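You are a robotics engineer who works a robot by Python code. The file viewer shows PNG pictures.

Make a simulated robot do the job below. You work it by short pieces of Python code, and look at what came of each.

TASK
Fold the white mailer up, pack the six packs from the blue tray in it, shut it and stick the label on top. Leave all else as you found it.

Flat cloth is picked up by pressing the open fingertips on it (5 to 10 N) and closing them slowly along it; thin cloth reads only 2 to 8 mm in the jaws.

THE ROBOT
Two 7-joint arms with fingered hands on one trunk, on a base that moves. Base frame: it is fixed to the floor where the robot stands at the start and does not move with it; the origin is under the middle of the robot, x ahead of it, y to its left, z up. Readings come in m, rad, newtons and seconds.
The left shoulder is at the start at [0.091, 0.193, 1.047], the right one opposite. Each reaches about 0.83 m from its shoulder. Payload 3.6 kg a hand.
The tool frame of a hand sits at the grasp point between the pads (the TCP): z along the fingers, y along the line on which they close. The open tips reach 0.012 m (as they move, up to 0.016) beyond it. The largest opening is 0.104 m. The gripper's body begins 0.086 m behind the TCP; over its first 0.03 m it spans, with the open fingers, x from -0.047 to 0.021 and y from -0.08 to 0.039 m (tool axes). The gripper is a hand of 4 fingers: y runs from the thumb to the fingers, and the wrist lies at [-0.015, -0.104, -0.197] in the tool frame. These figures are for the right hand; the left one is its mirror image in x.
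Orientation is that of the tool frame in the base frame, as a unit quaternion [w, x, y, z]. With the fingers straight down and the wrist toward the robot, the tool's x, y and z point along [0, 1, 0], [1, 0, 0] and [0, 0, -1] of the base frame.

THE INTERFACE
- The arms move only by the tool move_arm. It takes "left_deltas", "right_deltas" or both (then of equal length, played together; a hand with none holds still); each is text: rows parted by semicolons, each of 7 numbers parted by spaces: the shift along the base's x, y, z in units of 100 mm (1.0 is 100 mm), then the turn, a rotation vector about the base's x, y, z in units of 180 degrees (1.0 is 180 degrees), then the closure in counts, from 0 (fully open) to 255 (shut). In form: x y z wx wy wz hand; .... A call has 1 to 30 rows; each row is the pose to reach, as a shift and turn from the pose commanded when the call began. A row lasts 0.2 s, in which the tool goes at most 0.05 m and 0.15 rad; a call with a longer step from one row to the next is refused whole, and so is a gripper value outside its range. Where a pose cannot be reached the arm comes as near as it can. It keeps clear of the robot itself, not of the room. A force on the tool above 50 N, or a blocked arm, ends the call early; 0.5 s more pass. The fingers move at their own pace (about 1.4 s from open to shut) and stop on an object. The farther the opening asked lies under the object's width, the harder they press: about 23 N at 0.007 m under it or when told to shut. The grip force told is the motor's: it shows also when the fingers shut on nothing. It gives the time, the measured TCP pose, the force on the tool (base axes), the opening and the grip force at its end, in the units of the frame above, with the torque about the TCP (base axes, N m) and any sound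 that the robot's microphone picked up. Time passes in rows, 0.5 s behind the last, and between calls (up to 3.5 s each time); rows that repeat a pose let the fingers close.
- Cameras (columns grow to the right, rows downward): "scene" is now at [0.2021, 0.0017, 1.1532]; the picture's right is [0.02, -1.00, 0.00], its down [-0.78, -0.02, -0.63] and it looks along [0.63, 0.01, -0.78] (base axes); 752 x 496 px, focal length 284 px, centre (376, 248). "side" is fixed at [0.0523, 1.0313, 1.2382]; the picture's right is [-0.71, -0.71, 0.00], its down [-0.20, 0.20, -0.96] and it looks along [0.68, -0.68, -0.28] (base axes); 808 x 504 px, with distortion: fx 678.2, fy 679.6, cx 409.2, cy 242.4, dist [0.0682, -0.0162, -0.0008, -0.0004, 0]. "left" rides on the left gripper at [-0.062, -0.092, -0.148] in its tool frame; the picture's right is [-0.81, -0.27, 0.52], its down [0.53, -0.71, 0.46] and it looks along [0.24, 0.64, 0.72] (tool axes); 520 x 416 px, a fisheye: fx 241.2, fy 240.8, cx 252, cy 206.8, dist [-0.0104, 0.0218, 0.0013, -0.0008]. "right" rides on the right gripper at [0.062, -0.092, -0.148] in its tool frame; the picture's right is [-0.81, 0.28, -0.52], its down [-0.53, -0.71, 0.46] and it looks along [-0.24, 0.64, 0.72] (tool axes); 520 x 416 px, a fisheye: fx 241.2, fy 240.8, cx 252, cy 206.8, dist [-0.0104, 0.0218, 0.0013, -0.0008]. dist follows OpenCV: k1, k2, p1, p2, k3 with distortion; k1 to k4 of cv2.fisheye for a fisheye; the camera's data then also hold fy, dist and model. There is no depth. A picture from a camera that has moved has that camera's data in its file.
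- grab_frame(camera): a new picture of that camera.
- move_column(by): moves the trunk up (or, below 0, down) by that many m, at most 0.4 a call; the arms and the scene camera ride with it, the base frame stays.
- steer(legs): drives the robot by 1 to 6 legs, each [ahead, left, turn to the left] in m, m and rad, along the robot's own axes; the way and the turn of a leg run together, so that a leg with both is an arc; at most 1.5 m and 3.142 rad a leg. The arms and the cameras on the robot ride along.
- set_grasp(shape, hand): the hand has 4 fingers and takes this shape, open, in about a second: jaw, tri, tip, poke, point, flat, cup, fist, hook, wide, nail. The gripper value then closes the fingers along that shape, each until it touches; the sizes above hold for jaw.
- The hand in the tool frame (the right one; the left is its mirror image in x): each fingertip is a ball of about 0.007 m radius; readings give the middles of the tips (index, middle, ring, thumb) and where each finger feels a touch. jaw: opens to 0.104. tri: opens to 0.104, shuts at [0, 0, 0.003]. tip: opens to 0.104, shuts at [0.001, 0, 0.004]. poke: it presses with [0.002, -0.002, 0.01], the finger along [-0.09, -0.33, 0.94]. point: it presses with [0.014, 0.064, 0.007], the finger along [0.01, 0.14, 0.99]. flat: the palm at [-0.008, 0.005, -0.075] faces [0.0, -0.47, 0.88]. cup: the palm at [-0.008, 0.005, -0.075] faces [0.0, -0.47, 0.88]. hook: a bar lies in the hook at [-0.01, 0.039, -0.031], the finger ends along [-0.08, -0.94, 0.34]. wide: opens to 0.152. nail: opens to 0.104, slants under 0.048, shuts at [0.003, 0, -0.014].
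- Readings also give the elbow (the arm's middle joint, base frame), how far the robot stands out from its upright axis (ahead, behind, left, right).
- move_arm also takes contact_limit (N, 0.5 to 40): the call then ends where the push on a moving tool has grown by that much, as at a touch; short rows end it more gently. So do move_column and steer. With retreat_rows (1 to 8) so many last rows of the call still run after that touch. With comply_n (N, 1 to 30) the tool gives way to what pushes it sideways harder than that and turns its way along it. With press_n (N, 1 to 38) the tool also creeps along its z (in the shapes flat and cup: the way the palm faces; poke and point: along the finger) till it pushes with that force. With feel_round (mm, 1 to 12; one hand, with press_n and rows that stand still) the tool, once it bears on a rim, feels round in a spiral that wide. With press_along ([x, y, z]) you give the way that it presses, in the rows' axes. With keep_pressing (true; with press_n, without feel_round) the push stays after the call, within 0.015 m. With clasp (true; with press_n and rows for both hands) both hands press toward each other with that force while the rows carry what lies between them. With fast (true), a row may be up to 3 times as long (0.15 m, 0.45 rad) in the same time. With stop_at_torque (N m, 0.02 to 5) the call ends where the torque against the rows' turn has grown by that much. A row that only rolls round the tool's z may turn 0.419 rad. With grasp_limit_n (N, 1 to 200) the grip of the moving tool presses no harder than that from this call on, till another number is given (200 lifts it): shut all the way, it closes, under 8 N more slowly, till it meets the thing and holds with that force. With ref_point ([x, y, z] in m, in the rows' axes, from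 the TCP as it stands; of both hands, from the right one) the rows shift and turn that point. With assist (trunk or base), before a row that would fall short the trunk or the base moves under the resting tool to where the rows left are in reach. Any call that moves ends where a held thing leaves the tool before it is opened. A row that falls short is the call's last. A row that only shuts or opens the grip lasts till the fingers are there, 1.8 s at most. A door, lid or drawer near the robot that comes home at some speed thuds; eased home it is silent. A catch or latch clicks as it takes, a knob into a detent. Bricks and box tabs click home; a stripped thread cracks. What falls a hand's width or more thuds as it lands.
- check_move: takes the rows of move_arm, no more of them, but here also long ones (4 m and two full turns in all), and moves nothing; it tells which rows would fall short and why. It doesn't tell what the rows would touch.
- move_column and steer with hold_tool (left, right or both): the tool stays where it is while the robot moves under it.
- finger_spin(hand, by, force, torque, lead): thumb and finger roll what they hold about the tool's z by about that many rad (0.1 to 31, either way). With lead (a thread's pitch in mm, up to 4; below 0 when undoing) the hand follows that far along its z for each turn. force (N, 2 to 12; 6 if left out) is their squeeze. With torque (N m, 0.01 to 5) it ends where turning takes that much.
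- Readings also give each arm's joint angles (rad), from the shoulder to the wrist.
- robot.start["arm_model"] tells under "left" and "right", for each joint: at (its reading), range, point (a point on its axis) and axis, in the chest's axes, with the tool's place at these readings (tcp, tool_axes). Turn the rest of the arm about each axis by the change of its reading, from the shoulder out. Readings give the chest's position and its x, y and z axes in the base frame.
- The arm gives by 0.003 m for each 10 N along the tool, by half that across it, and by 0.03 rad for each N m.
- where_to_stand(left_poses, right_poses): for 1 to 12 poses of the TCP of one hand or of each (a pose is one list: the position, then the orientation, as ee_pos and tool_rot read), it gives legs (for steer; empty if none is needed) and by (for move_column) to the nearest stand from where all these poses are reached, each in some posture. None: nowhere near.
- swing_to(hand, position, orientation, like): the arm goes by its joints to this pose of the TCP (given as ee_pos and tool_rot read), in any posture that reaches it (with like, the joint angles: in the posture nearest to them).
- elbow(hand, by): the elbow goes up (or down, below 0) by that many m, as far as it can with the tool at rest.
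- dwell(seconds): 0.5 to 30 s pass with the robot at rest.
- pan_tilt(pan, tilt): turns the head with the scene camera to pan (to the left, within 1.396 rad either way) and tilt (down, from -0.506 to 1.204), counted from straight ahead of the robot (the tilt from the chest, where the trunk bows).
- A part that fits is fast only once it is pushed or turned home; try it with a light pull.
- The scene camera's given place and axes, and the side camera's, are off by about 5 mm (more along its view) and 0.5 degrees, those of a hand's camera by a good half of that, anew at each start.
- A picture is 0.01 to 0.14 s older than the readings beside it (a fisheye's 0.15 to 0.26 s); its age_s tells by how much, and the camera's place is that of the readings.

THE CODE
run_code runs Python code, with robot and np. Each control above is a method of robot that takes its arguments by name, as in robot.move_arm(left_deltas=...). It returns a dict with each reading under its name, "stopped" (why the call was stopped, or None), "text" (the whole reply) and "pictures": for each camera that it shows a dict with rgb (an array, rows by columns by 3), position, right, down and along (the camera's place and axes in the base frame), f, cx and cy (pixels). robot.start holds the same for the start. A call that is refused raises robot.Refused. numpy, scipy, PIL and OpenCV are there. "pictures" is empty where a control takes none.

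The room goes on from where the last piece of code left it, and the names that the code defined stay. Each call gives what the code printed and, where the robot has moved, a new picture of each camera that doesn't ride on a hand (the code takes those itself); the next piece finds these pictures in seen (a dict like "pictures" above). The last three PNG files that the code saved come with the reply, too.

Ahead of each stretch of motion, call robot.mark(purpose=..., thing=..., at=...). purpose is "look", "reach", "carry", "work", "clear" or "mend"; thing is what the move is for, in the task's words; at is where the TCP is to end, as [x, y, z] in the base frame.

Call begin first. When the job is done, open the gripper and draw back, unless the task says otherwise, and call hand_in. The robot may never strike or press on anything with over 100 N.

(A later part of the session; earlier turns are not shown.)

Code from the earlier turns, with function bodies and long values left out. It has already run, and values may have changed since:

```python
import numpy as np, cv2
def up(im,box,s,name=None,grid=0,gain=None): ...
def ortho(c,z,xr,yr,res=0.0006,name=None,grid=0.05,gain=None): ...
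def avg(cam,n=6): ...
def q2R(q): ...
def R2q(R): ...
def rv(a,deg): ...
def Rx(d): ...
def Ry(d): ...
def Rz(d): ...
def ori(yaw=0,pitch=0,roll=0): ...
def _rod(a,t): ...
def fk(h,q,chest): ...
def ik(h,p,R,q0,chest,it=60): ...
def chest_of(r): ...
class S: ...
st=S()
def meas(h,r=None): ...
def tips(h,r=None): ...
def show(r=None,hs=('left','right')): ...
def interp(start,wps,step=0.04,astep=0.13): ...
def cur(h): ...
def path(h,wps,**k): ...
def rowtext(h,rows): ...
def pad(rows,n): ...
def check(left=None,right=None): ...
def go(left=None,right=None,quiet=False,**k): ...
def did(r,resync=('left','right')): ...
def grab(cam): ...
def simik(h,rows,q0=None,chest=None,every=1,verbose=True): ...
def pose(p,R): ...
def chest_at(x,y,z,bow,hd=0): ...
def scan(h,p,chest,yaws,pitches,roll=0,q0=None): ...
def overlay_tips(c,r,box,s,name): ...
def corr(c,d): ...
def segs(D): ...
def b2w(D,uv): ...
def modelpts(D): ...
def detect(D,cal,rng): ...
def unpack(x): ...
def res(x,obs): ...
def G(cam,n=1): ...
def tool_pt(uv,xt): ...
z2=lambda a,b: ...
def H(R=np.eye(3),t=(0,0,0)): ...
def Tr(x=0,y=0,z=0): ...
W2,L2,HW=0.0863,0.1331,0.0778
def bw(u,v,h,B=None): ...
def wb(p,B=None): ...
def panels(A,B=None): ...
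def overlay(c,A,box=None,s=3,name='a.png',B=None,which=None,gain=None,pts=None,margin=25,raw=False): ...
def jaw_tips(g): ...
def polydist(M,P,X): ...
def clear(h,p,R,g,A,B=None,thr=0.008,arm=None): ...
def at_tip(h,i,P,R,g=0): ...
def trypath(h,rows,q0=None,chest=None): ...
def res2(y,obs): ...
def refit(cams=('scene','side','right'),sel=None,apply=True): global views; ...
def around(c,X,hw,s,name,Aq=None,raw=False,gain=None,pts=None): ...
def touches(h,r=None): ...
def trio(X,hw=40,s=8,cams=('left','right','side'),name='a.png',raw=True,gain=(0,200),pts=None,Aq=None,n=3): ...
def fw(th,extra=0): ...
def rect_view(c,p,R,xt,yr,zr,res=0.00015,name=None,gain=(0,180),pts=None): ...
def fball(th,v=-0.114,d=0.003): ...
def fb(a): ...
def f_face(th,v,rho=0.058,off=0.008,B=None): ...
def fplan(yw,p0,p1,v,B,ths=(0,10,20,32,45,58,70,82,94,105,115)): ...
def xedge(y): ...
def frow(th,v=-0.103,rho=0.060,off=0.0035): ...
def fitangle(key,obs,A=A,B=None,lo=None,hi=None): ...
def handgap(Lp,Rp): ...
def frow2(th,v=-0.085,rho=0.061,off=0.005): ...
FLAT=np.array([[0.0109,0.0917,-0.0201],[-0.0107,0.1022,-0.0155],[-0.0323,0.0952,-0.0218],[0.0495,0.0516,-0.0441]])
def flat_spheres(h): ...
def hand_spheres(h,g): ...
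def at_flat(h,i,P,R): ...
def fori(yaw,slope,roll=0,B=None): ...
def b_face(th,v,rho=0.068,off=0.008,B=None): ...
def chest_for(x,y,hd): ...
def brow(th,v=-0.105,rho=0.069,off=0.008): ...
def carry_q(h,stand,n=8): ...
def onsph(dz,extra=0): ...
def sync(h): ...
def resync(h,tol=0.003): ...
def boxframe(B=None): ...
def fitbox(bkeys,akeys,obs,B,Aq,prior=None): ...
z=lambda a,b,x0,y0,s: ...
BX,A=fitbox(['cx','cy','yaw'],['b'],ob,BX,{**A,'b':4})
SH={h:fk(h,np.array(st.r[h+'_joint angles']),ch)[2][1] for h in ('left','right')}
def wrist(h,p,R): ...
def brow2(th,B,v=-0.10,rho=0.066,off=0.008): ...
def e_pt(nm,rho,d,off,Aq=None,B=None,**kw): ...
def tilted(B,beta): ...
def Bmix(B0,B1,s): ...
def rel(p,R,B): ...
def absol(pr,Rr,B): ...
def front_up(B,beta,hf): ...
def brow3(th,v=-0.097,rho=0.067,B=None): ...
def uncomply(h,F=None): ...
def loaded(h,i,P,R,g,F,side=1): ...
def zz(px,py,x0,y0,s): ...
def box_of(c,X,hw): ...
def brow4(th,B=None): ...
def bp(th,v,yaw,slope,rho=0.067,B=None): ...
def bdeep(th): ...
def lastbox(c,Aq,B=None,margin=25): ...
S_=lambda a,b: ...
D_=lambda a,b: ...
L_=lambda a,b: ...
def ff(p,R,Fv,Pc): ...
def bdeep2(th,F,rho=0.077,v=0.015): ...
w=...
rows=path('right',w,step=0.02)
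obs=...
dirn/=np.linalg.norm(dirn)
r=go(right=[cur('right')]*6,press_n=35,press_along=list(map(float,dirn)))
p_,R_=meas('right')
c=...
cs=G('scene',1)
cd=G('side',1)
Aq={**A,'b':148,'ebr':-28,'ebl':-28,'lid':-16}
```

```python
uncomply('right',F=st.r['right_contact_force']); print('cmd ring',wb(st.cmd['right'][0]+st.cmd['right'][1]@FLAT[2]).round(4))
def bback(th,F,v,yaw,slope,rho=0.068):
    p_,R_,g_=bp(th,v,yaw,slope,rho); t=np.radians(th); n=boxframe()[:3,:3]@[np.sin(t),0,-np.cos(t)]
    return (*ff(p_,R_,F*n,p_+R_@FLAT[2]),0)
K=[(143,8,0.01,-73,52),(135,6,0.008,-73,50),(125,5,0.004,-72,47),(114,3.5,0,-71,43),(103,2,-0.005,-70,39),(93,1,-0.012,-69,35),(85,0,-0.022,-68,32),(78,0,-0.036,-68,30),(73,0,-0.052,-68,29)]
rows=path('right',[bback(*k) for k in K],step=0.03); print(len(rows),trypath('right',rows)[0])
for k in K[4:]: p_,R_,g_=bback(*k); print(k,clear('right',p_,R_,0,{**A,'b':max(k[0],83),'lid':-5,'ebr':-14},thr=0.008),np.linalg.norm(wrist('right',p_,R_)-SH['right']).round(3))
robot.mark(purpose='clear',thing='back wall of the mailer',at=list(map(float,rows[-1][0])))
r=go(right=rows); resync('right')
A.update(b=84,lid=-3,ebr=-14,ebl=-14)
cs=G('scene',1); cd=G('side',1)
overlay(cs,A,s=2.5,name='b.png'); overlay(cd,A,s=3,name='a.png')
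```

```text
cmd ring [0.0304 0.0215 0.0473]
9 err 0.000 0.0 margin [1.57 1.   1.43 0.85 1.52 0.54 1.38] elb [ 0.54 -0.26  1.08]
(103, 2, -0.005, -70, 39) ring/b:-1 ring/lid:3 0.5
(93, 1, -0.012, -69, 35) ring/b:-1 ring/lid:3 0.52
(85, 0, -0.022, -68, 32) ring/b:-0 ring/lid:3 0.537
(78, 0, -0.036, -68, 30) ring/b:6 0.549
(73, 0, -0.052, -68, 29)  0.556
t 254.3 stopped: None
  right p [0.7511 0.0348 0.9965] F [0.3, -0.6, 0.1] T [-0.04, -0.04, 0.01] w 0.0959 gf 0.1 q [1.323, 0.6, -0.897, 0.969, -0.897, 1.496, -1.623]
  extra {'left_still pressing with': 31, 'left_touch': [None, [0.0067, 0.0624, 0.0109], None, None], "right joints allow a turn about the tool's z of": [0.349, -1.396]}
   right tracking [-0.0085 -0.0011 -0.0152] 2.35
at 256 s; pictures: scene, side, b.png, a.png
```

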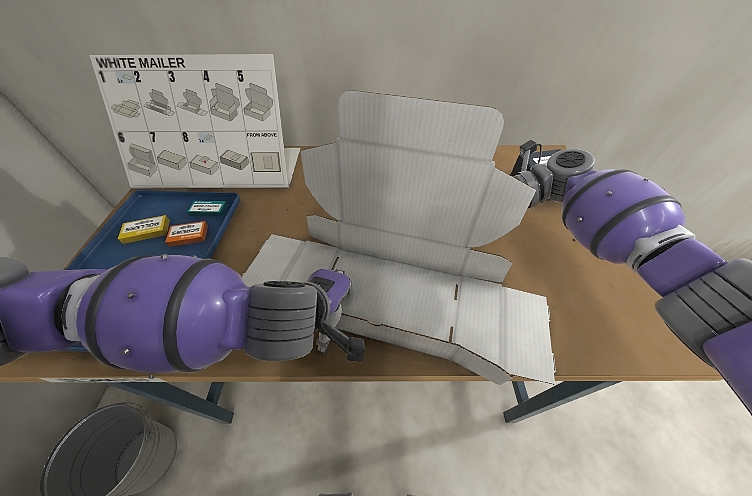

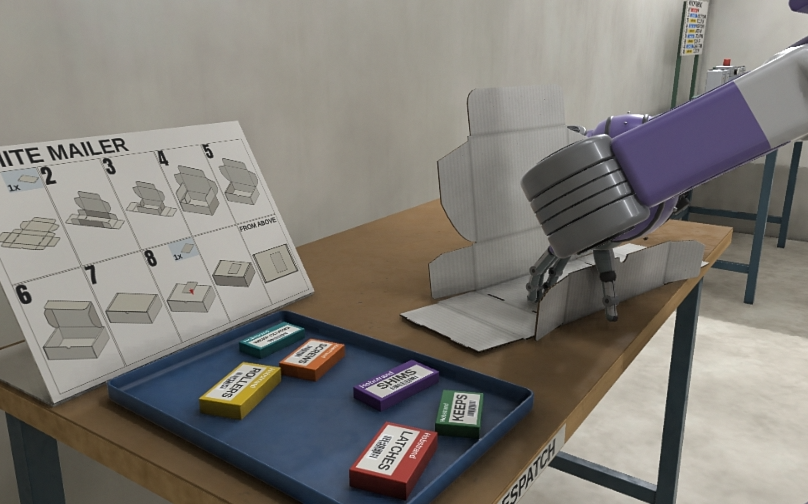

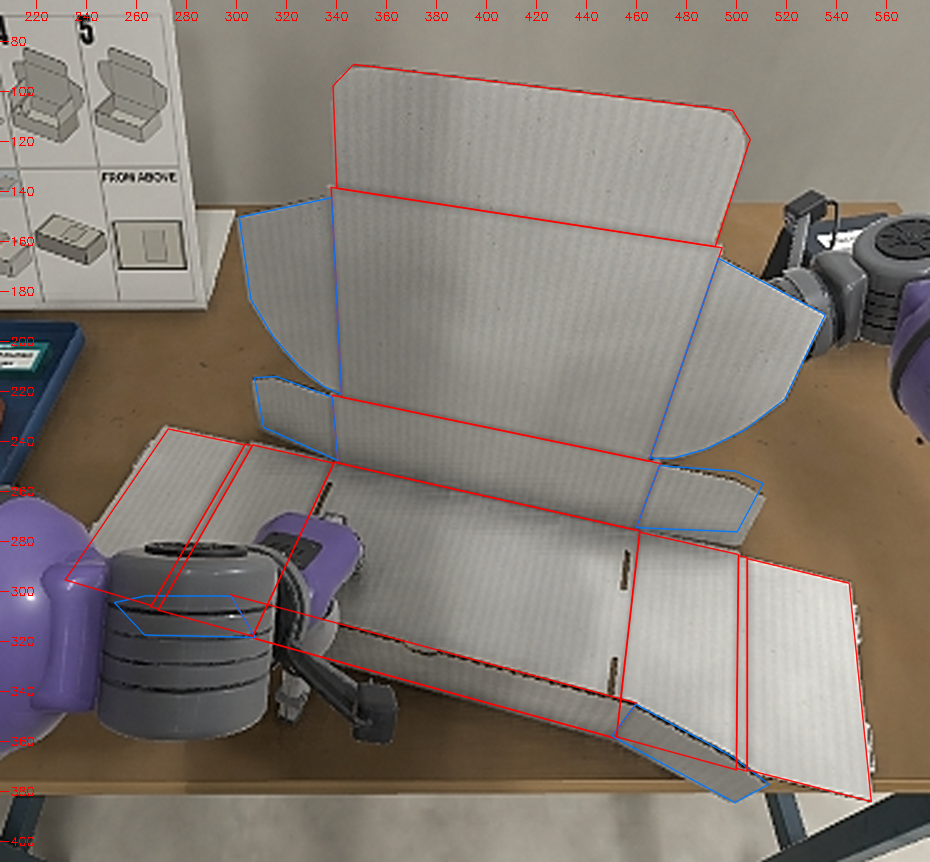

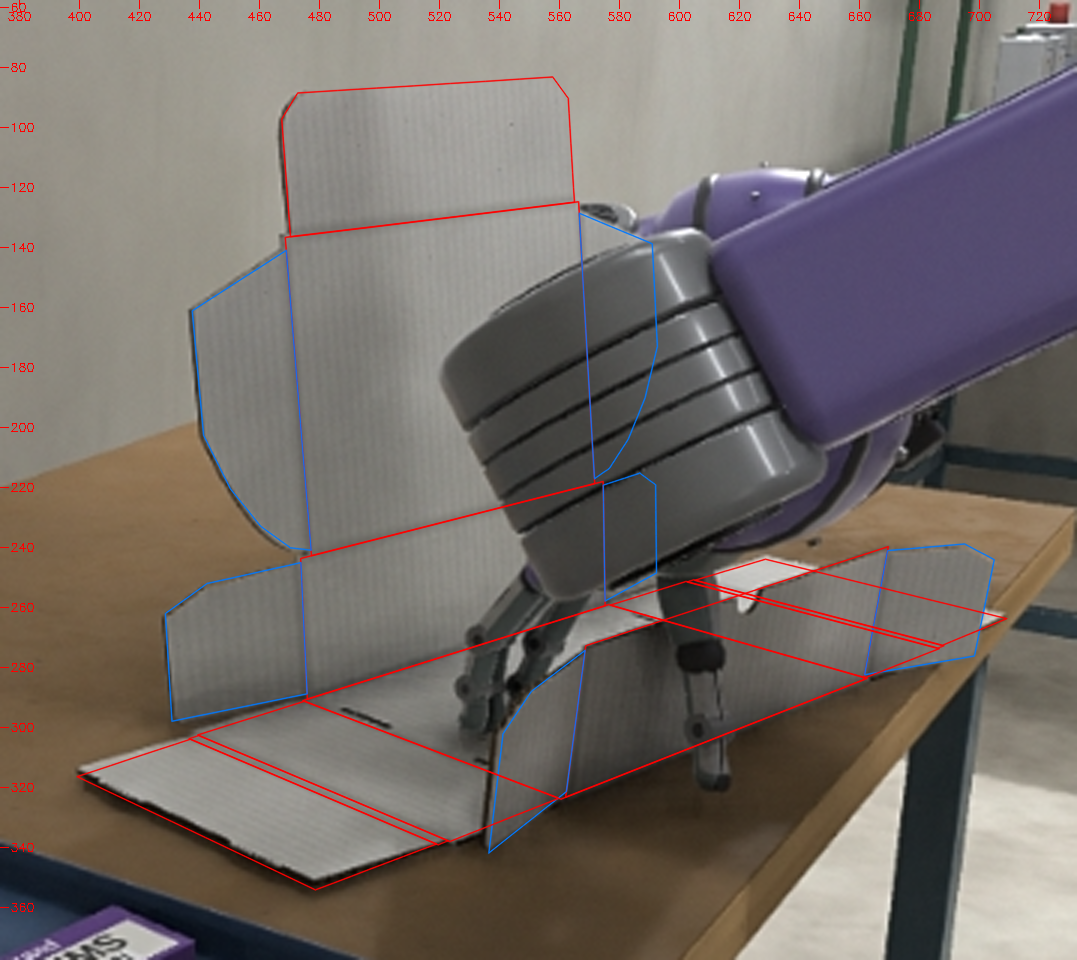

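```python
print('R tips',np.array([wb(t) for t in tips('right')]).round(4))
def overh(B=None):
    c=bw(-0.0815,-0.293,0,B); return 0.483-0.2085*c[1]-c[0]
print(overh())
Rn=fori(-70,30)
w=[(at_flat('right',2,bw(0.103,-0.068,0.03),Rn),Rn,0),(at_flat('right',2,bw(0.099,-0.075,0.018),Rn),Rn,0)]
for du in (0.006,0.012,0.017,0.021):
    p_=at_flat('right',2,bw(0.099-du,-0.075,0.018),Rn); w.append((p_,Rn,0))
rows=path('right',w,step=0.03)
for p_,R_,g_ in rows[:3]: print(clear('right',p_,R_,0,A,thr=0.01),np.linalg.norm(wrist('right',p_,R_)-SH['right']).round(3))
print(trypath('right',rows)[0])
# ear-fold geometry search
def ear_hand(h,nm,e,R,rho,d,tipsT,Aq=None,B=None,r=0.0075):
    "hand position with the leading fingertip touching the ear's outer face at (rho,d)"
    Aq={**(Aq or A),nm:e}; M=panels(Aq,B)[nm][0]; n=M[:3,2]
    T=np.array(tipsT)@R.T; i=int(np.argmax(T@n)); return e_pt(nm,rho,d,-0.0015-r,Aq,B)-T[i],i,Aq
for e,yw,sl in [(-14,-68,20),(0,-72,20),(20,-78,20),(45,-86,22),(70,-95,24),(90,-103,26),(110,-112,28),(130,-120,30),(153,-127,32)]:
    R_=fori(yw,sl); p_,i,Aq=ear_hand('right','ebr',e,R_,0.028,0.06,FLAT[:3])
    M=panels(Aq)['ebr'][0]
    print(e,i,[((p_+R_@t-M[:3,3])@M[:3,:3]).round(3).tolist() for t in FLAT[:3]],clear('right',p_,R_,0,Aq,thr=0.012),np.linalg.norm(wrist('right',p_,R_)-SH['right']).round(3))
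```

```text
R tips [[ 0.1472 -0.0434  0.046 ]
 [ 0.123  -0.0449  0.0372]
 [ 0.105  -0.0595  0.0435]
 [ 0.1871 -0.0611  0.0739]]
0.011974260722474539
ring/b:5 0.549
ring/b:3 middle/table:8 0.55
ring/b:-3 palm/ebr:6 middle/table:8 0.545
err 0.000 0.0 margin [1.73 1.06 1.68 0.99 1.99 0.58 1.32] elb [ 0.5  -0.3   1.06]
-14 2 [[0.036, -0.054, -0.051], [0.027, -0.048, -0.029], [0.028, -0.06, -0.009]] ring/ebr:1 0.606
0 2 [[0.036, -0.047, -0.05], [0.027, -0.045, -0.027], [0.028, -0.06, -0.009]] ring/ebr:1 0.582
20 2 [[0.036, -0.037, -0.045], [0.027, -0.041, -0.023], [0.028, -0.06, -0.009]] ring/ebr:1 0.545
45 2 [[0.036, -0.028, -0.037], [0.027, -0.038, -0.017], [0.028, -0.06, -0.009]] middle/ebr:9 ring/ebr:1 0.489
70 2 [[0.036, -0.021, -0.027], [0.027, -0.037, -0.01], [0.028, -0.06, -0.009]] middle/ebr:2 ring/ebr:1 0.433
90 1 [[0.038, -0.042, -0.022], [0.028, -0.06, -0.009], [0.03, -0.083, -0.012]] middle/ebr:1 ring/ebr:4 0.371
110 1 [[0.038, -0.04, -0.018], [0.028, -0.06, -0.009], [0.03, -0.082, -0.017]] index/ebr:10 middle/ebr:1 ring/ebr:9 0.33
130 1 [[0.038, -0.038, -0.013], [0.028, -0.06, -0.009], [0.03, -0.08, -0.021]] index/ebr:5 middle/ebr:1 0.303
153 0 [[0.028, -0.06, -0.009], [0.018, -0.082, -0.011], [0.021, -0.098, -0.028]] index/ebr:1 middle/ebr:3 0.291
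at 256 s; pictures: none, as the robot has not moved
```

```python
robot.mark(purpose='work',thing='white mailer, turned so its right side panel overhangs the table',at=list(map(float,rows[-1][0])))
r=go(right=rows); show(r,['left']); print('R tips',np.array([wb(t) for t in tips('right')]).round(4))
cs=G('scene',2); cd=G('side',2)
B0=dict(BX); refit(('scene','side'),sel=lambda P:-0.08<P[0]<0.084,apply=False)
overlay(cs,A,s=2.5,name='b.png')
```

```text
t 258.2 stopped: None
  right p [0.7245 0.0147 0.9692] F [6.3, -2.5, 1.9] T [-0.24, -0.59, 0.08] w 0.0959 gf 0.1 q [1.155, 0.723, -0.85, 1.175, -0.881, 1.356, -1.656]
  extra {'left_still pressing with': 31, 'left_touch': [None, [0.0063, 0.0615, 0.0114], None, None], 'right_touch': [None, None, [-0.0301, 0.1043, -0.0235], None], "right joints allow a turn about the tool's z of": [0.698, -1.396]}
t 258.2 stopped: None
  left p [0.5523 0.1869 0.8656] F [-4.4, 0.9, 31.9] T [0.14, -1.9, 0.0] w 0.0942 gf 0.0 q [1.417, 0.796, -1.649, 2.353, 0.339, -1.48, 1.384]
  extra {'left_still pressing with': 31, 'left_touch': [None, [0.0063, 0.0615, 0.0114], None, None], 'right_touch': [None, None, [-0.0301, 0.1043, -0.0235], None], "right joints allow a turn about the tool's z of": [0.698, -1.396]}
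R tips [[ 0.1268 -0.0648  0.0192]
 [ 0.103  -0.0645  0.0095]
 [ 0.0906 -0.0753  0.0157]
 [ 0.1644 -0.0856  0.0483]]
['scene'] 30 [0.6145 0.0992] -6.21 med 0.18
['side'] 17 [0.6161 0.0932] -6.44 med 0.06
['scene', 'side'] 41 [0.6149 0.0991] -6.24 med 0.25
at 263 s; pictures: scene, side, b.png
```

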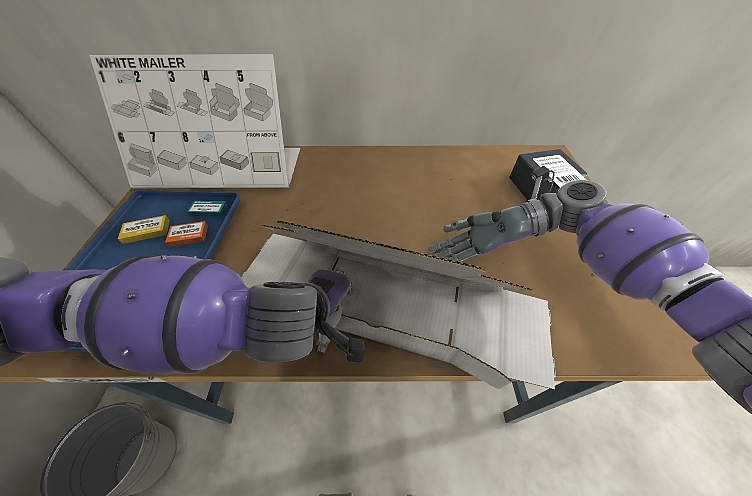

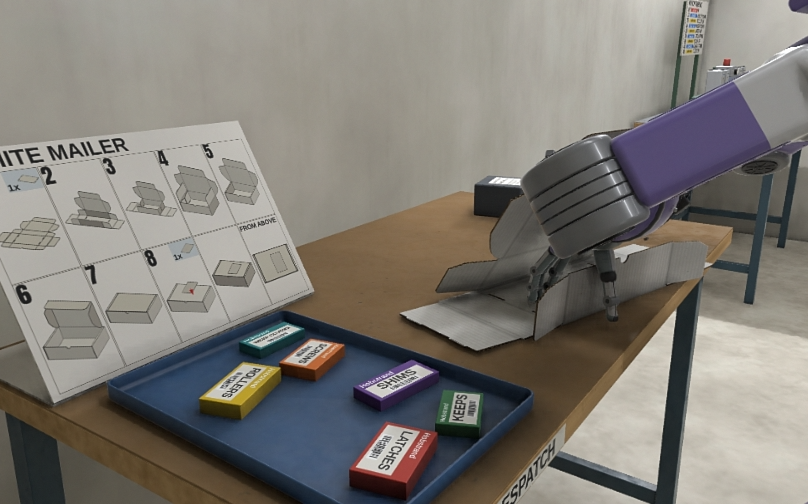

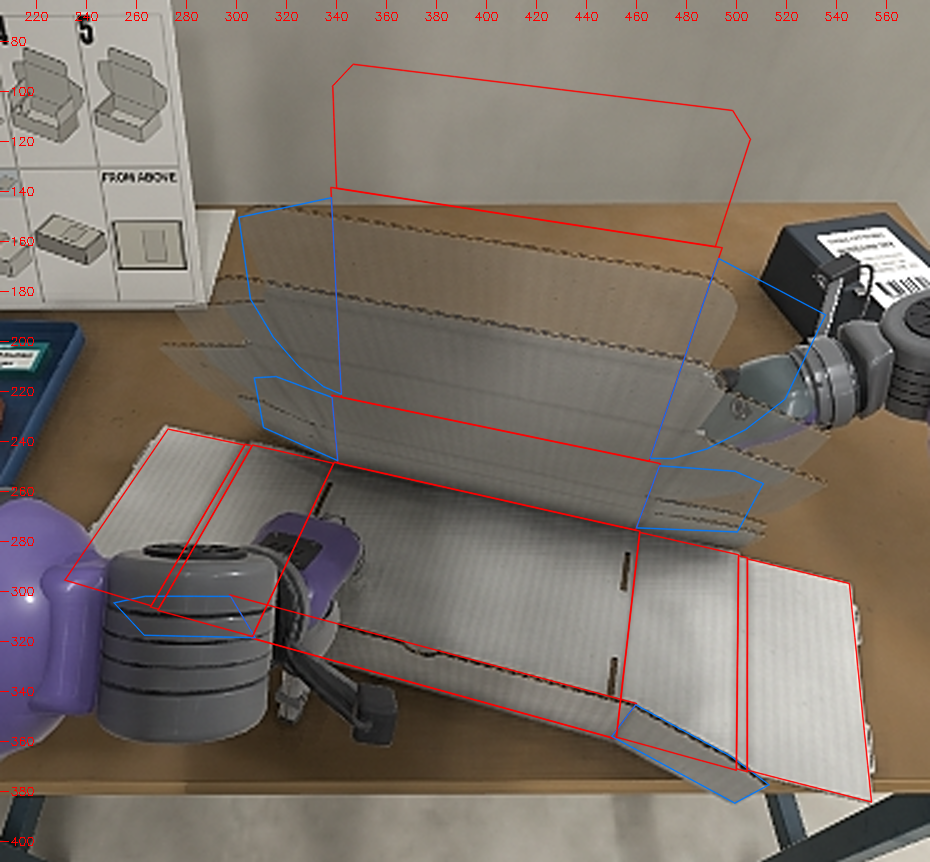

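```python
BX.update(cx=0.6149,cy=0.0991,yaw=-6.24); print(overh())
def ear_flat(h,nm,e,R,rho,dm,Aq=None,B=None,r=0.0075,gap=0):
    "middle tip at (rho,dm) in the ear's plane; the leading tip that is over the ear touches its outer face"
    Aq={**(Aq or A),nm:e}; M=panels(Aq,B)[nm][0]; n=M[:3,2]; sy=1 if nm[2]=='l' else -1
    F_=FLAT[:3]*([-1,1,1] if h=='left' else 1); T=F_@R.T; rel_=(T-T[1])@M[:3,:3]
    lead=max(q[2] for q in rel_ if dm+sy*q[1]<0.086)
    return e_pt(nm,rho,dm,-0.0015-r-lead-gap,Aq,B)-T[1],Aq
KE=[(-14,-70,36,0.042),(0,-73,36,0.042),(15,-77,36,0.043),(30,-81,36,0.044),(45,-86,35,0.045),(60,-91,34,0.048),(75,-96,33,0.052),(90,-102,32,0.057),(105,-108,31,0.062),(120,-114,30,0.065),(133,-119,30,0.067),(144,-123,30,0.068),(152,-125,30,0.068)]
w=[]
for du,h_,v_ in [(0.009,0.019,-0.076),(0.017,0.020,-0.078),(0.025,0.022,-0.082),(0.033,0.026,-0.10)]:
    w.append((at_flat('right',2,bw(0.080+du,v_,h_),Rn),Rn,0))
R_=fori(-70,36); w.append((ear_flat('right','ebr',-14,R_,0.024,0.042,gap=0.008)[0],R_,0))
pre=path('right',w,step=0.03)
for p_,R_,g_ in pre: print(wb(p_+R_@FLAT[2]).round(3),clear('right',p_,R_,0,A,thr=0.008),np.linalg.norm(wrist('right',p_,R_)-SH['right']).round(3))
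w=[]
for e,yw,sl,dm in KE:
    R_=fori(yw,sl); Aw={**A,'b':np.interp(e,[-14,20,90,150],[86,89,85,74])}
    p_,Aq=ear_flat('right','ebr',e,R_,0.022,dm,Aw); w.append((p_,R_,0))
    print(e,wb(p_+R_@FLAT[1]).round(3),clear('right',p_,R_,0,Aq,thr=0.012),np.linalg.norm(wrist('right',p_,R_)-SH['right']).round(3))
rows=interp(pre[-1],w,step=0.03); print(len(pre),len(rows),trypath('right',pre+rows)[0])
```

```text
0.01918350773171984
[ 0.089 -0.076  0.019] ring/b:-7 palm/ebr:4 0.538
[ 0.097 -0.078  0.02 ] ring/b:1 0.545
[ 0.105 -0.082  0.022]  0.551
[ 0.113 -0.1    0.026]  0.558
[ 0.115 -0.125  0.025]  0.556
[ 0.116 -0.15   0.025]  0.554
[ 0.118 -0.176  0.024]  0.553
-14 [ 0.127 -0.163  0.019] ring/ebr:1 0.546
0 [ 0.115 -0.172  0.021] ring/ebr:1 0.526
15 [ 0.099 -0.177  0.022] ring/ebr:1 0.5
30 [ 0.083 -0.178  0.022] ring/ebr:1 0.473
45 [ 0.068 -0.174  0.023] middle/ebr:9 ring/ebr:1 0.444
60 [ 0.053 -0.165  0.024] middle/ebr:6 ring/ebr:1 0.415
75 [ 0.04  -0.152  0.025] middle/ebr:1 ring/ebr:1 0.386
90 [ 0.031 -0.139  0.027] middle/ebr:1 ring/ebr:4 0.356
105 [ 0.028 -0.122  0.03 ] index/ebr:10 middle/ebr:1 ring/ebr:8 0.33
120 [ 0.031 -0.105  0.033] index/ebr:7 middle/ebr:1 ring/ebr:12 0.311
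133 [ 0.037 -0.09   0.034] index/ebr:5 middle/ebr:1 0.299
144 [ 0.046 -0.08   0.033] index/ebr:3 middle/ebr:1 0.295
152 [ 0.054 -0.074  0.032] index/ebr:1 middle/ebr:1 0.296
7 13 err 0.000 0.0 margin [1.54 1.08 1.67 0.2  1.99 0.47 1.05] elb [ 0.37 -0.41  1.09]
at 263 s; pictures: none, as the robot has not moved
```

```python
robot.mark(purpose='work',thing='right back ear of the mailer, folded in',at=list(map(float,rows[-1][0])))
r=go(right=pre+rows); show(r,['left']); print('R tips',np.array([wb(t) for t in tips('right')]).round(4))
cs=G('scene',1); cd=G('side',1); cl=G('left',1)
overlay(cs,Aq,s=2.5,name='b.png'); overlay(cd,Aq,s=3,name='a.png'); overlay(cl,Aq,s=2,name='c.png',box=(0,0,520,416))
```

```text
t 268.1 stopped: None
  right p [ 0.6556 -0.0014  0.986 ] F [-0.5, -0.7, 1.0] T [-0.02, 0.06, 0.02] w 0.0959 gf 0.0 q [0.635, 1.183, -0.927, 2.309, -0.309, -0.363, -1.916]
  extra {'left_still pressing with': 31, 'left_touch': [None, [0.0063, 0.0617, 0.0109], None, None], 'right_touch': [None, [-0.0072, 0.1115, -0.0172], None, None], "right joints allow a turn about the tool's z of": [6.283, -3.142]}
t 268.1 stopped: None
  left p [0.5515 0.1879 0.8648] F [-4.6, -0.2, 32.3] T [0.15, -1.91, 0.0] w 0.0948 gf 0.1 q [1.415, 0.796, -1.649, 2.353, 0.337, -1.48, 1.384]
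  extra {'left_still pressing with': 31, 'left_touch': [None, [0.0063, 0.0617, 0.0109], None, None], 'right_touch': [None, [-0.0072, 0.1115, -0.0172], None, None], "right joints allow a turn about the tool's z of": [6.283, -3.142]}
R tips [[ 0.0652 -0.0976  0.0357]
 [ 0.052  -0.076   0.03  ]
 [ 0.0291 -0.0703  0.0336]
 [ 0.0705 -0.1407  0.0641]]
at 270 s; pictures: scene, side, b.png, a.png, c.png
```

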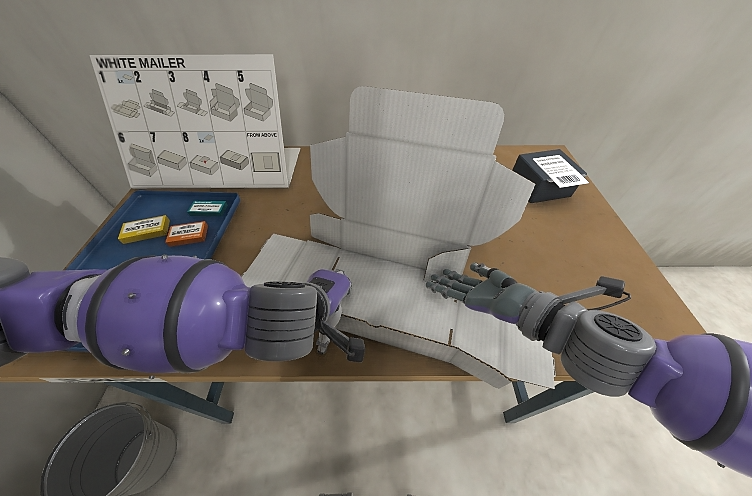

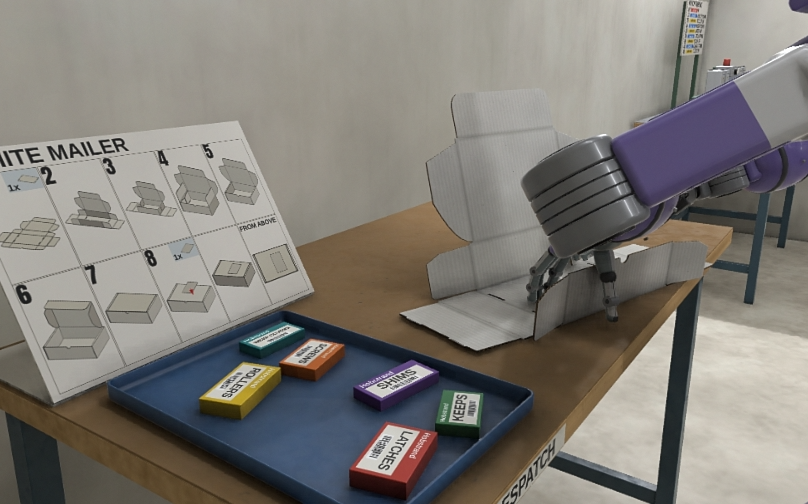

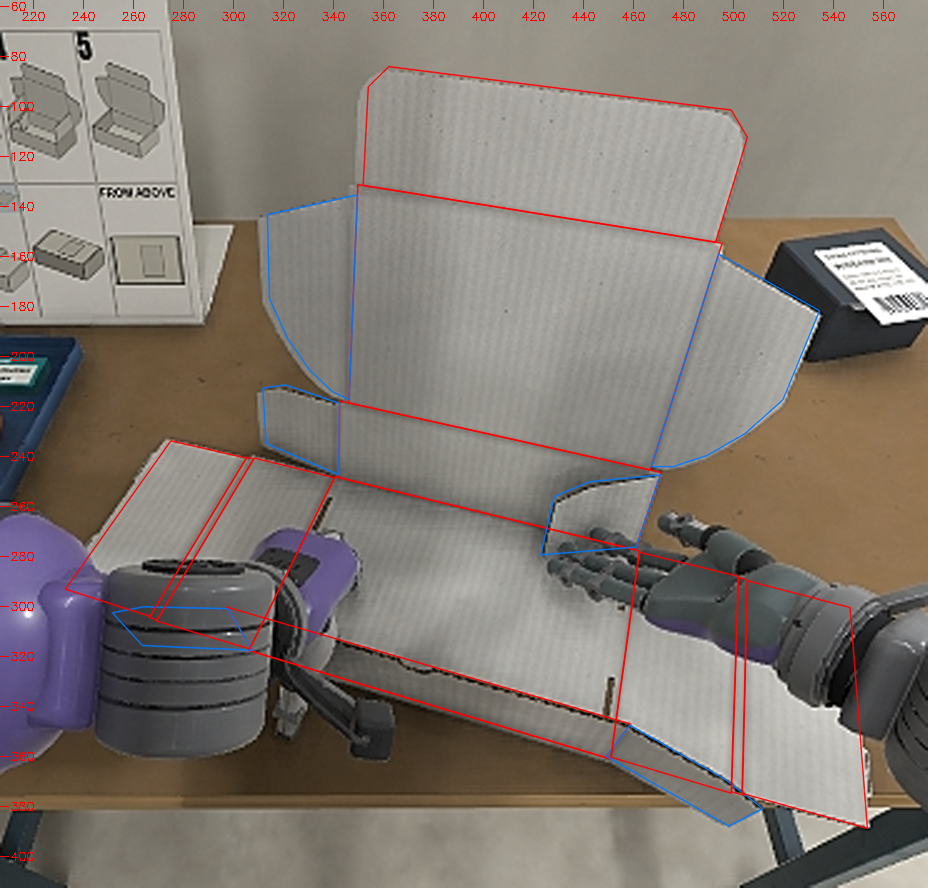

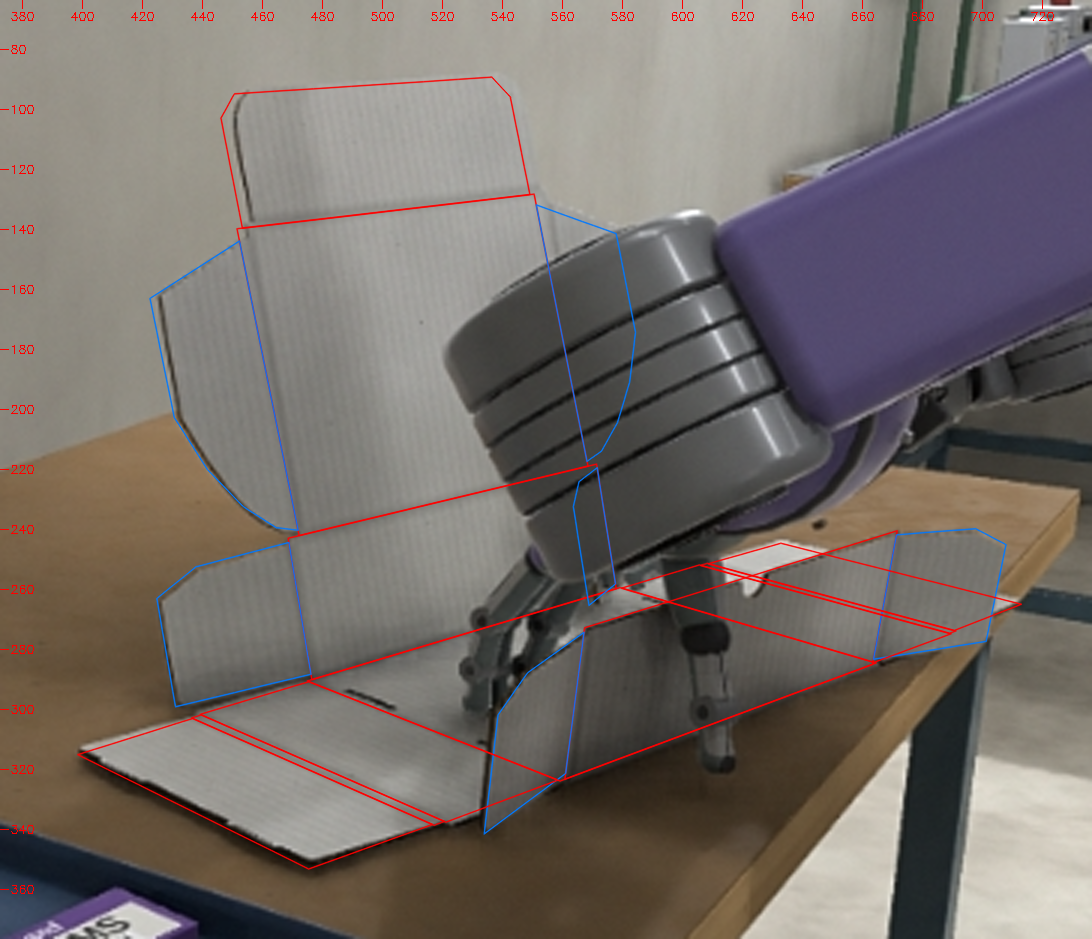

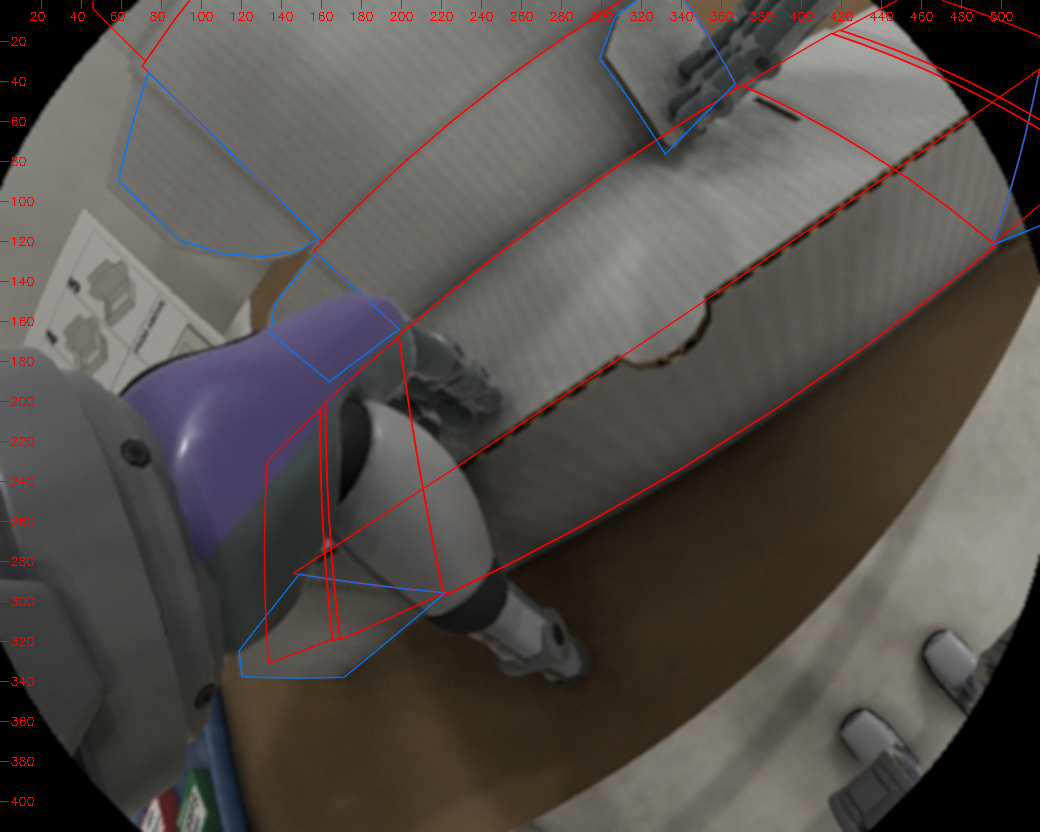

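```python
A.update(ebr=85.5)
w=[]
for e,yw,sl,dm in [(135,-119,29,0.067),(115,-112,27,0.065),(95,-105,25,0.062),(75,-101,23,0.065)]:
    R_=fori(yw,sl); p_,Aq=ear_flat('right','ebr',e,R_,0.022,dm,{**A,'b':np.interp(e,[85,150],[84,76])}); w.append((p_,R_,0))
R_=fori(-97,20)
w+=[(at_flat('right',1,bw(-0.02,-0.205,0.03),R_),R_,0),(at_flat('right',1,bw(-0.075,-0.236,0.03),R_),R_,0),(at_flat('right',1,bw(-0.125,-0.228,0.027),R_),R_,0),(at_flat('right',1,bw(-0.143,-0.195,0.024),R_),R_,0)]
pre=path('right',w,step=0.035)
for p_,R_,g_ in pre[4:]: print(wb(p_+R_@FLAT[1]).round(3),clear('right',p_,R_,0,A,thr=0.012),np.linalg.norm(wrist('right',p_,R_)-SH['right']).round(3))
KF=[(-14,-97,20,0.05),(2,-95,20,0.05),(18,-93,21,0.05),(34,-90,22,0.05),(50,-87,24,0.051),(66,-83,27,0.054),(82,-79,31,0.058),(98,-74,35,0.061),(113,-69,39,0.064),(127,-65,43,0.066),(139,-62,46,0.067),(148,-60,48,0.068),(152,-59,48,0.068)]
w=[]
for e,yw,sl,dm in KF:
    R_=fori(yw,sl); Aw={**A,'f':np.interp(e,[-14,20,90,150],[87,89,86,79])}
    p_,Aq=ear_flat('right','efr',e,R_,0.022,dm,Aw); w.append((p_,R_,0))
    print(e,wb(p_+R_@FLAT[1]).round(3),clear('right',p_,R_,0,Aq,thr=0.012),np.linalg.norm(wrist('right',p_,R_)-SH['right']).round(3))
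rows=interp(pre[-1],w,step=0.03); print(len(pre),len(rows),trypath('right',pre+rows)[0]); check(right=pre+rows)
```

```text
[ 0.012 -0.172  0.029]  0.389
[-0.004 -0.188  0.029]  0.392
[-0.02  -0.205  0.03 ]  0.396
[-0.048 -0.221  0.03 ]  0.388
[-0.075 -0.236  0.03 ]  0.381
[-0.1   -0.232  0.028]  0.368
[-0.125 -0.228  0.027]  0.356
[-0.134 -0.212  0.026] index/efr:7 0.344
[-0.143 -0.195  0.024] index/efr:6 0.333
-14 [-0.13 -0.17  0.02] index/efr:-2 0.329
2 [-0.115 -0.181  0.021] index/efr:1 0.344
18 [-0.096 -0.185  0.022] index/efr:1 0.356
34 [-0.077 -0.183  0.022] index/efr:1 0.369
50 [-0.059 -0.176  0.023] index/efr:1 middle/efr:10 0.378
66 [-0.044 -0.164  0.024] index/efr:1 middle/efr:5 0.385
82 [-0.032 -0.147  0.026] index/efr:1 middle/efr:1 0.387
98 [-0.027 -0.13   0.027] index/efr:5 middle/efr:1 ring/efr:12 index/ebr:2 thumb/ebr:10 0.389
113 [-0.027 -0.113  0.029] index/efr:9 middle/efr:1 ring/efr:8 index/ebr:-3 thumb/ebr:-6 0.389
127 [-0.032 -0.097  0.03 ] middle/efr:1 ring/efr:4 index/ebr:1 cam/dr:0 0.384
139 [-0.04  -0.085  0.03 ] middle/efr:2 ring/efr:1 cam/dr:-1 0.378
148 [-0.045 -0.078  0.03 ] middle/efr:4 ring/efr:1 cam/dr:3 0.374
152 [-0.048 -0.076  0.03 ] middle/efr:5 ring/efr:1 cam/dr:4 0.374
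13 13 err 0.000 0.0 margin [0.39 1.21 1.78 0.23 1.58 0.73 0.95] elb [ 0.44 -0.36  1.06]
check: every row is in reach
right fingertips at the last pose, as now bent (base frame): [[0.583, 0.03, 0.889], [0.561, 0.025, 0.879], [0.543, 0.012, 0.887], [0.62, 0.022, 0.927]]
at 273 s; pictures: scene, side
```

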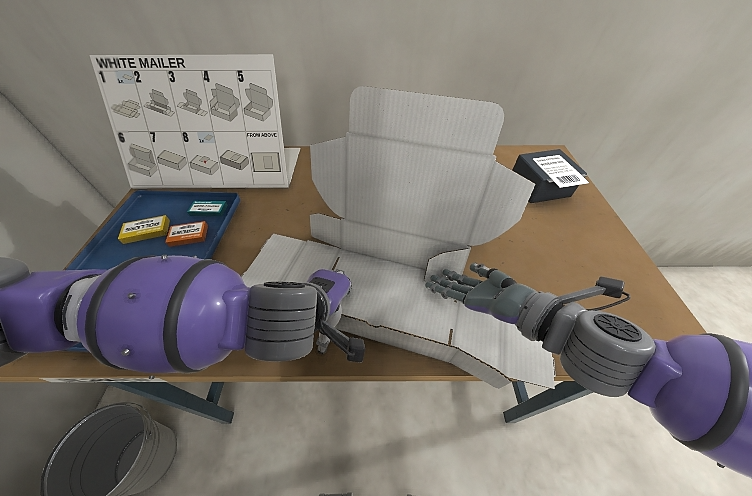

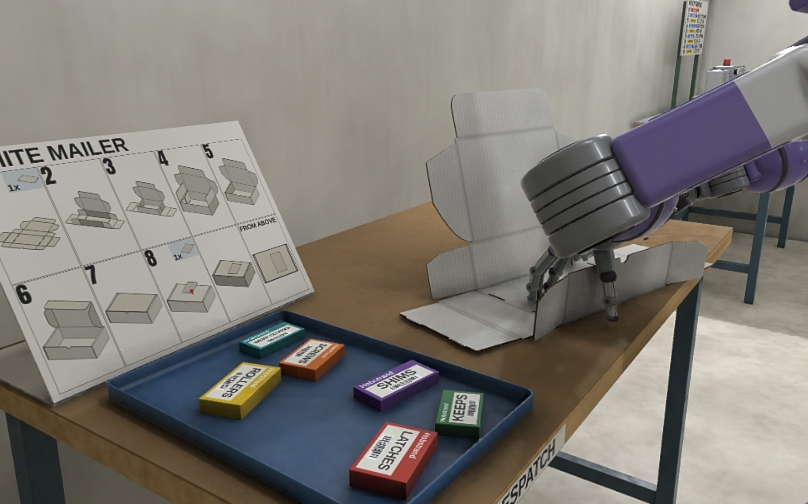

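```python
KF=[(-14,-97,20,0.05,0),(2,-95,20,0.05,0),(18,-93,21,0.05,0),(34,-91,23,0.05,0),(50,-89,26,0.05,-2),(66,-86,30,0.049,-6),(82,-84,35,0.048,-11),(98,-81,40,0.048,-17),(113,-78,44,0.05,-22),(127,-75,47,0.055,-26),(139,-73,49,0.061,-29),(148,-71,50,0.065,-30),(152,-70,50,0.066,-30)]
w=[]
for e,yw,sl,dm,rl in KF:
    R_=fori(yw,sl,rl); Aw={**A,'f':np.interp(e,[-14,20,90,150],[87,89,86,79])}
    p_,Aq=ear_flat('right','efr',e,R_,0.022,dm,Aw); w.append((p_,R_,0))
    print(e,wb(p_+R_@FLAT[1]).round(3),clear('right',p_,R_,0,Aq,thr=0.014),np.linalg.norm(wrist('right',p_,R_)-SH['right']).round(3))
rows=interp(pre[-1],w,step=0.03,astep=0.145); print(len(pre),len(rows),trypath('right',pre+rows)[0])
```

```text
-14 [-0.13 -0.17  0.02] index/efr:-2 0.329
2 [-0.115 -0.181  0.021] index/efr:1 0.344
18 [-0.096 -0.185  0.022] index/efr:1 0.356
34 [-0.077 -0.183  0.022] index/efr:1 middle/efr:14 0.363
50 [-0.06  -0.175  0.023] index/efr:1 middle/efr:9 0.364
66 [-0.048 -0.162  0.024] index/efr:1 middle/efr:5 0.362
82 [-0.042 -0.146  0.025] index/efr:1 middle/efr:2 0.352
98 [-0.04  -0.132  0.026] index/efr:3 middle/efr:1 ring/efr:13 thumb/ebr:9 0.344
113 [-0.04  -0.118  0.028] index/efr:5 middle/efr:1 ring/efr:10 thumb/ebr:14 0.34
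127 [-0.041 -0.104  0.029] index/efr:7 middle/efr:1 ring/efr:6 0.339
139 [-0.044 -0.089  0.03 ] index/efr:10 middle/efr:1 ring/efr:3 0.337
148 [-0.049 -0.079  0.03 ] index/efr:12 middle/efr:1 ring/efr:1 0.337
152 [-0.051 -0.076  0.029] index/efr:14 middle/efr:3 ring/efr:1 0.338
13 15 err 0.000 0.0 margin [0.39 1.21 1.78 0.23 1.47 0.76 0.95] elb [ 0.42 -0.37  1.05]
at 273 s; pictures: none, as the robot has not moved
```

```python
robot.mark(purpose='work',thing='right front ear of the mailer, folded in',at=list(map(float,rows[-1][0])))
r=go(right=pre+rows); show(r,['left']); print('R tips',np.array([wb(t) for t in tips('right')]).round(4))
cs=G('scene',1); cd=G('side',1); cl=G('left',1)
overlay(cs,Aq,s=2.5,name='b.png'); overlay(cd,Aq,s=3,name='a.png'); overlay(cl,Aq,s=2,name='c.png',box=(0,0,520,416))
```

```text
t 280.1 stopped: None
  right p [0.5232 0.0345 0.9803] F [0.8, -0.1, 0.7] T [-0.02, -0.07, -0.02] w 0.0959 gf 0.1 q [0.813, 0.991, -0.649, 2.154, -1.381, 1.21, -1.449]
  extra {'left_still pressing with': 31, 'left_touch': [None, [0.0071, 0.0621, 0.0114], None, None], 'right_touch': [None, [-0.0116, 0.106, -0.0129], None, None], "right joints allow a turn about the tool's z of": [5.76, -1.222]}
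t 280.1 stopped: None
  left p [0.5519 0.188  0.8648] F [-4.9, 0.9, 32.1] T [0.1, -1.88, 0.01] w 0.0955 gf 0.0 q [1.422, 0.798, -1.646, 2.36, 0.34, -1.485, 1.384]
  extra {'left_still pressing with': 31, 'left_touch': [None, [0.0071, 0.0621, 0.0114], None, None], 'right_touch': [None, [-0.0116, 0.106, -0.0129], None, None], "right joints allow a turn about the tool's z of": [5.76, -1.222]}
R tips [[-0.0312 -0.0686  0.0441]
 [-0.0462 -0.0785  0.0267]
 [-0.0602 -0.0998  0.0276]
 [-0.0081 -0.0741  0.0935]]
at 282 s; pictures: scene, side, b.png, a.png, c.png
```

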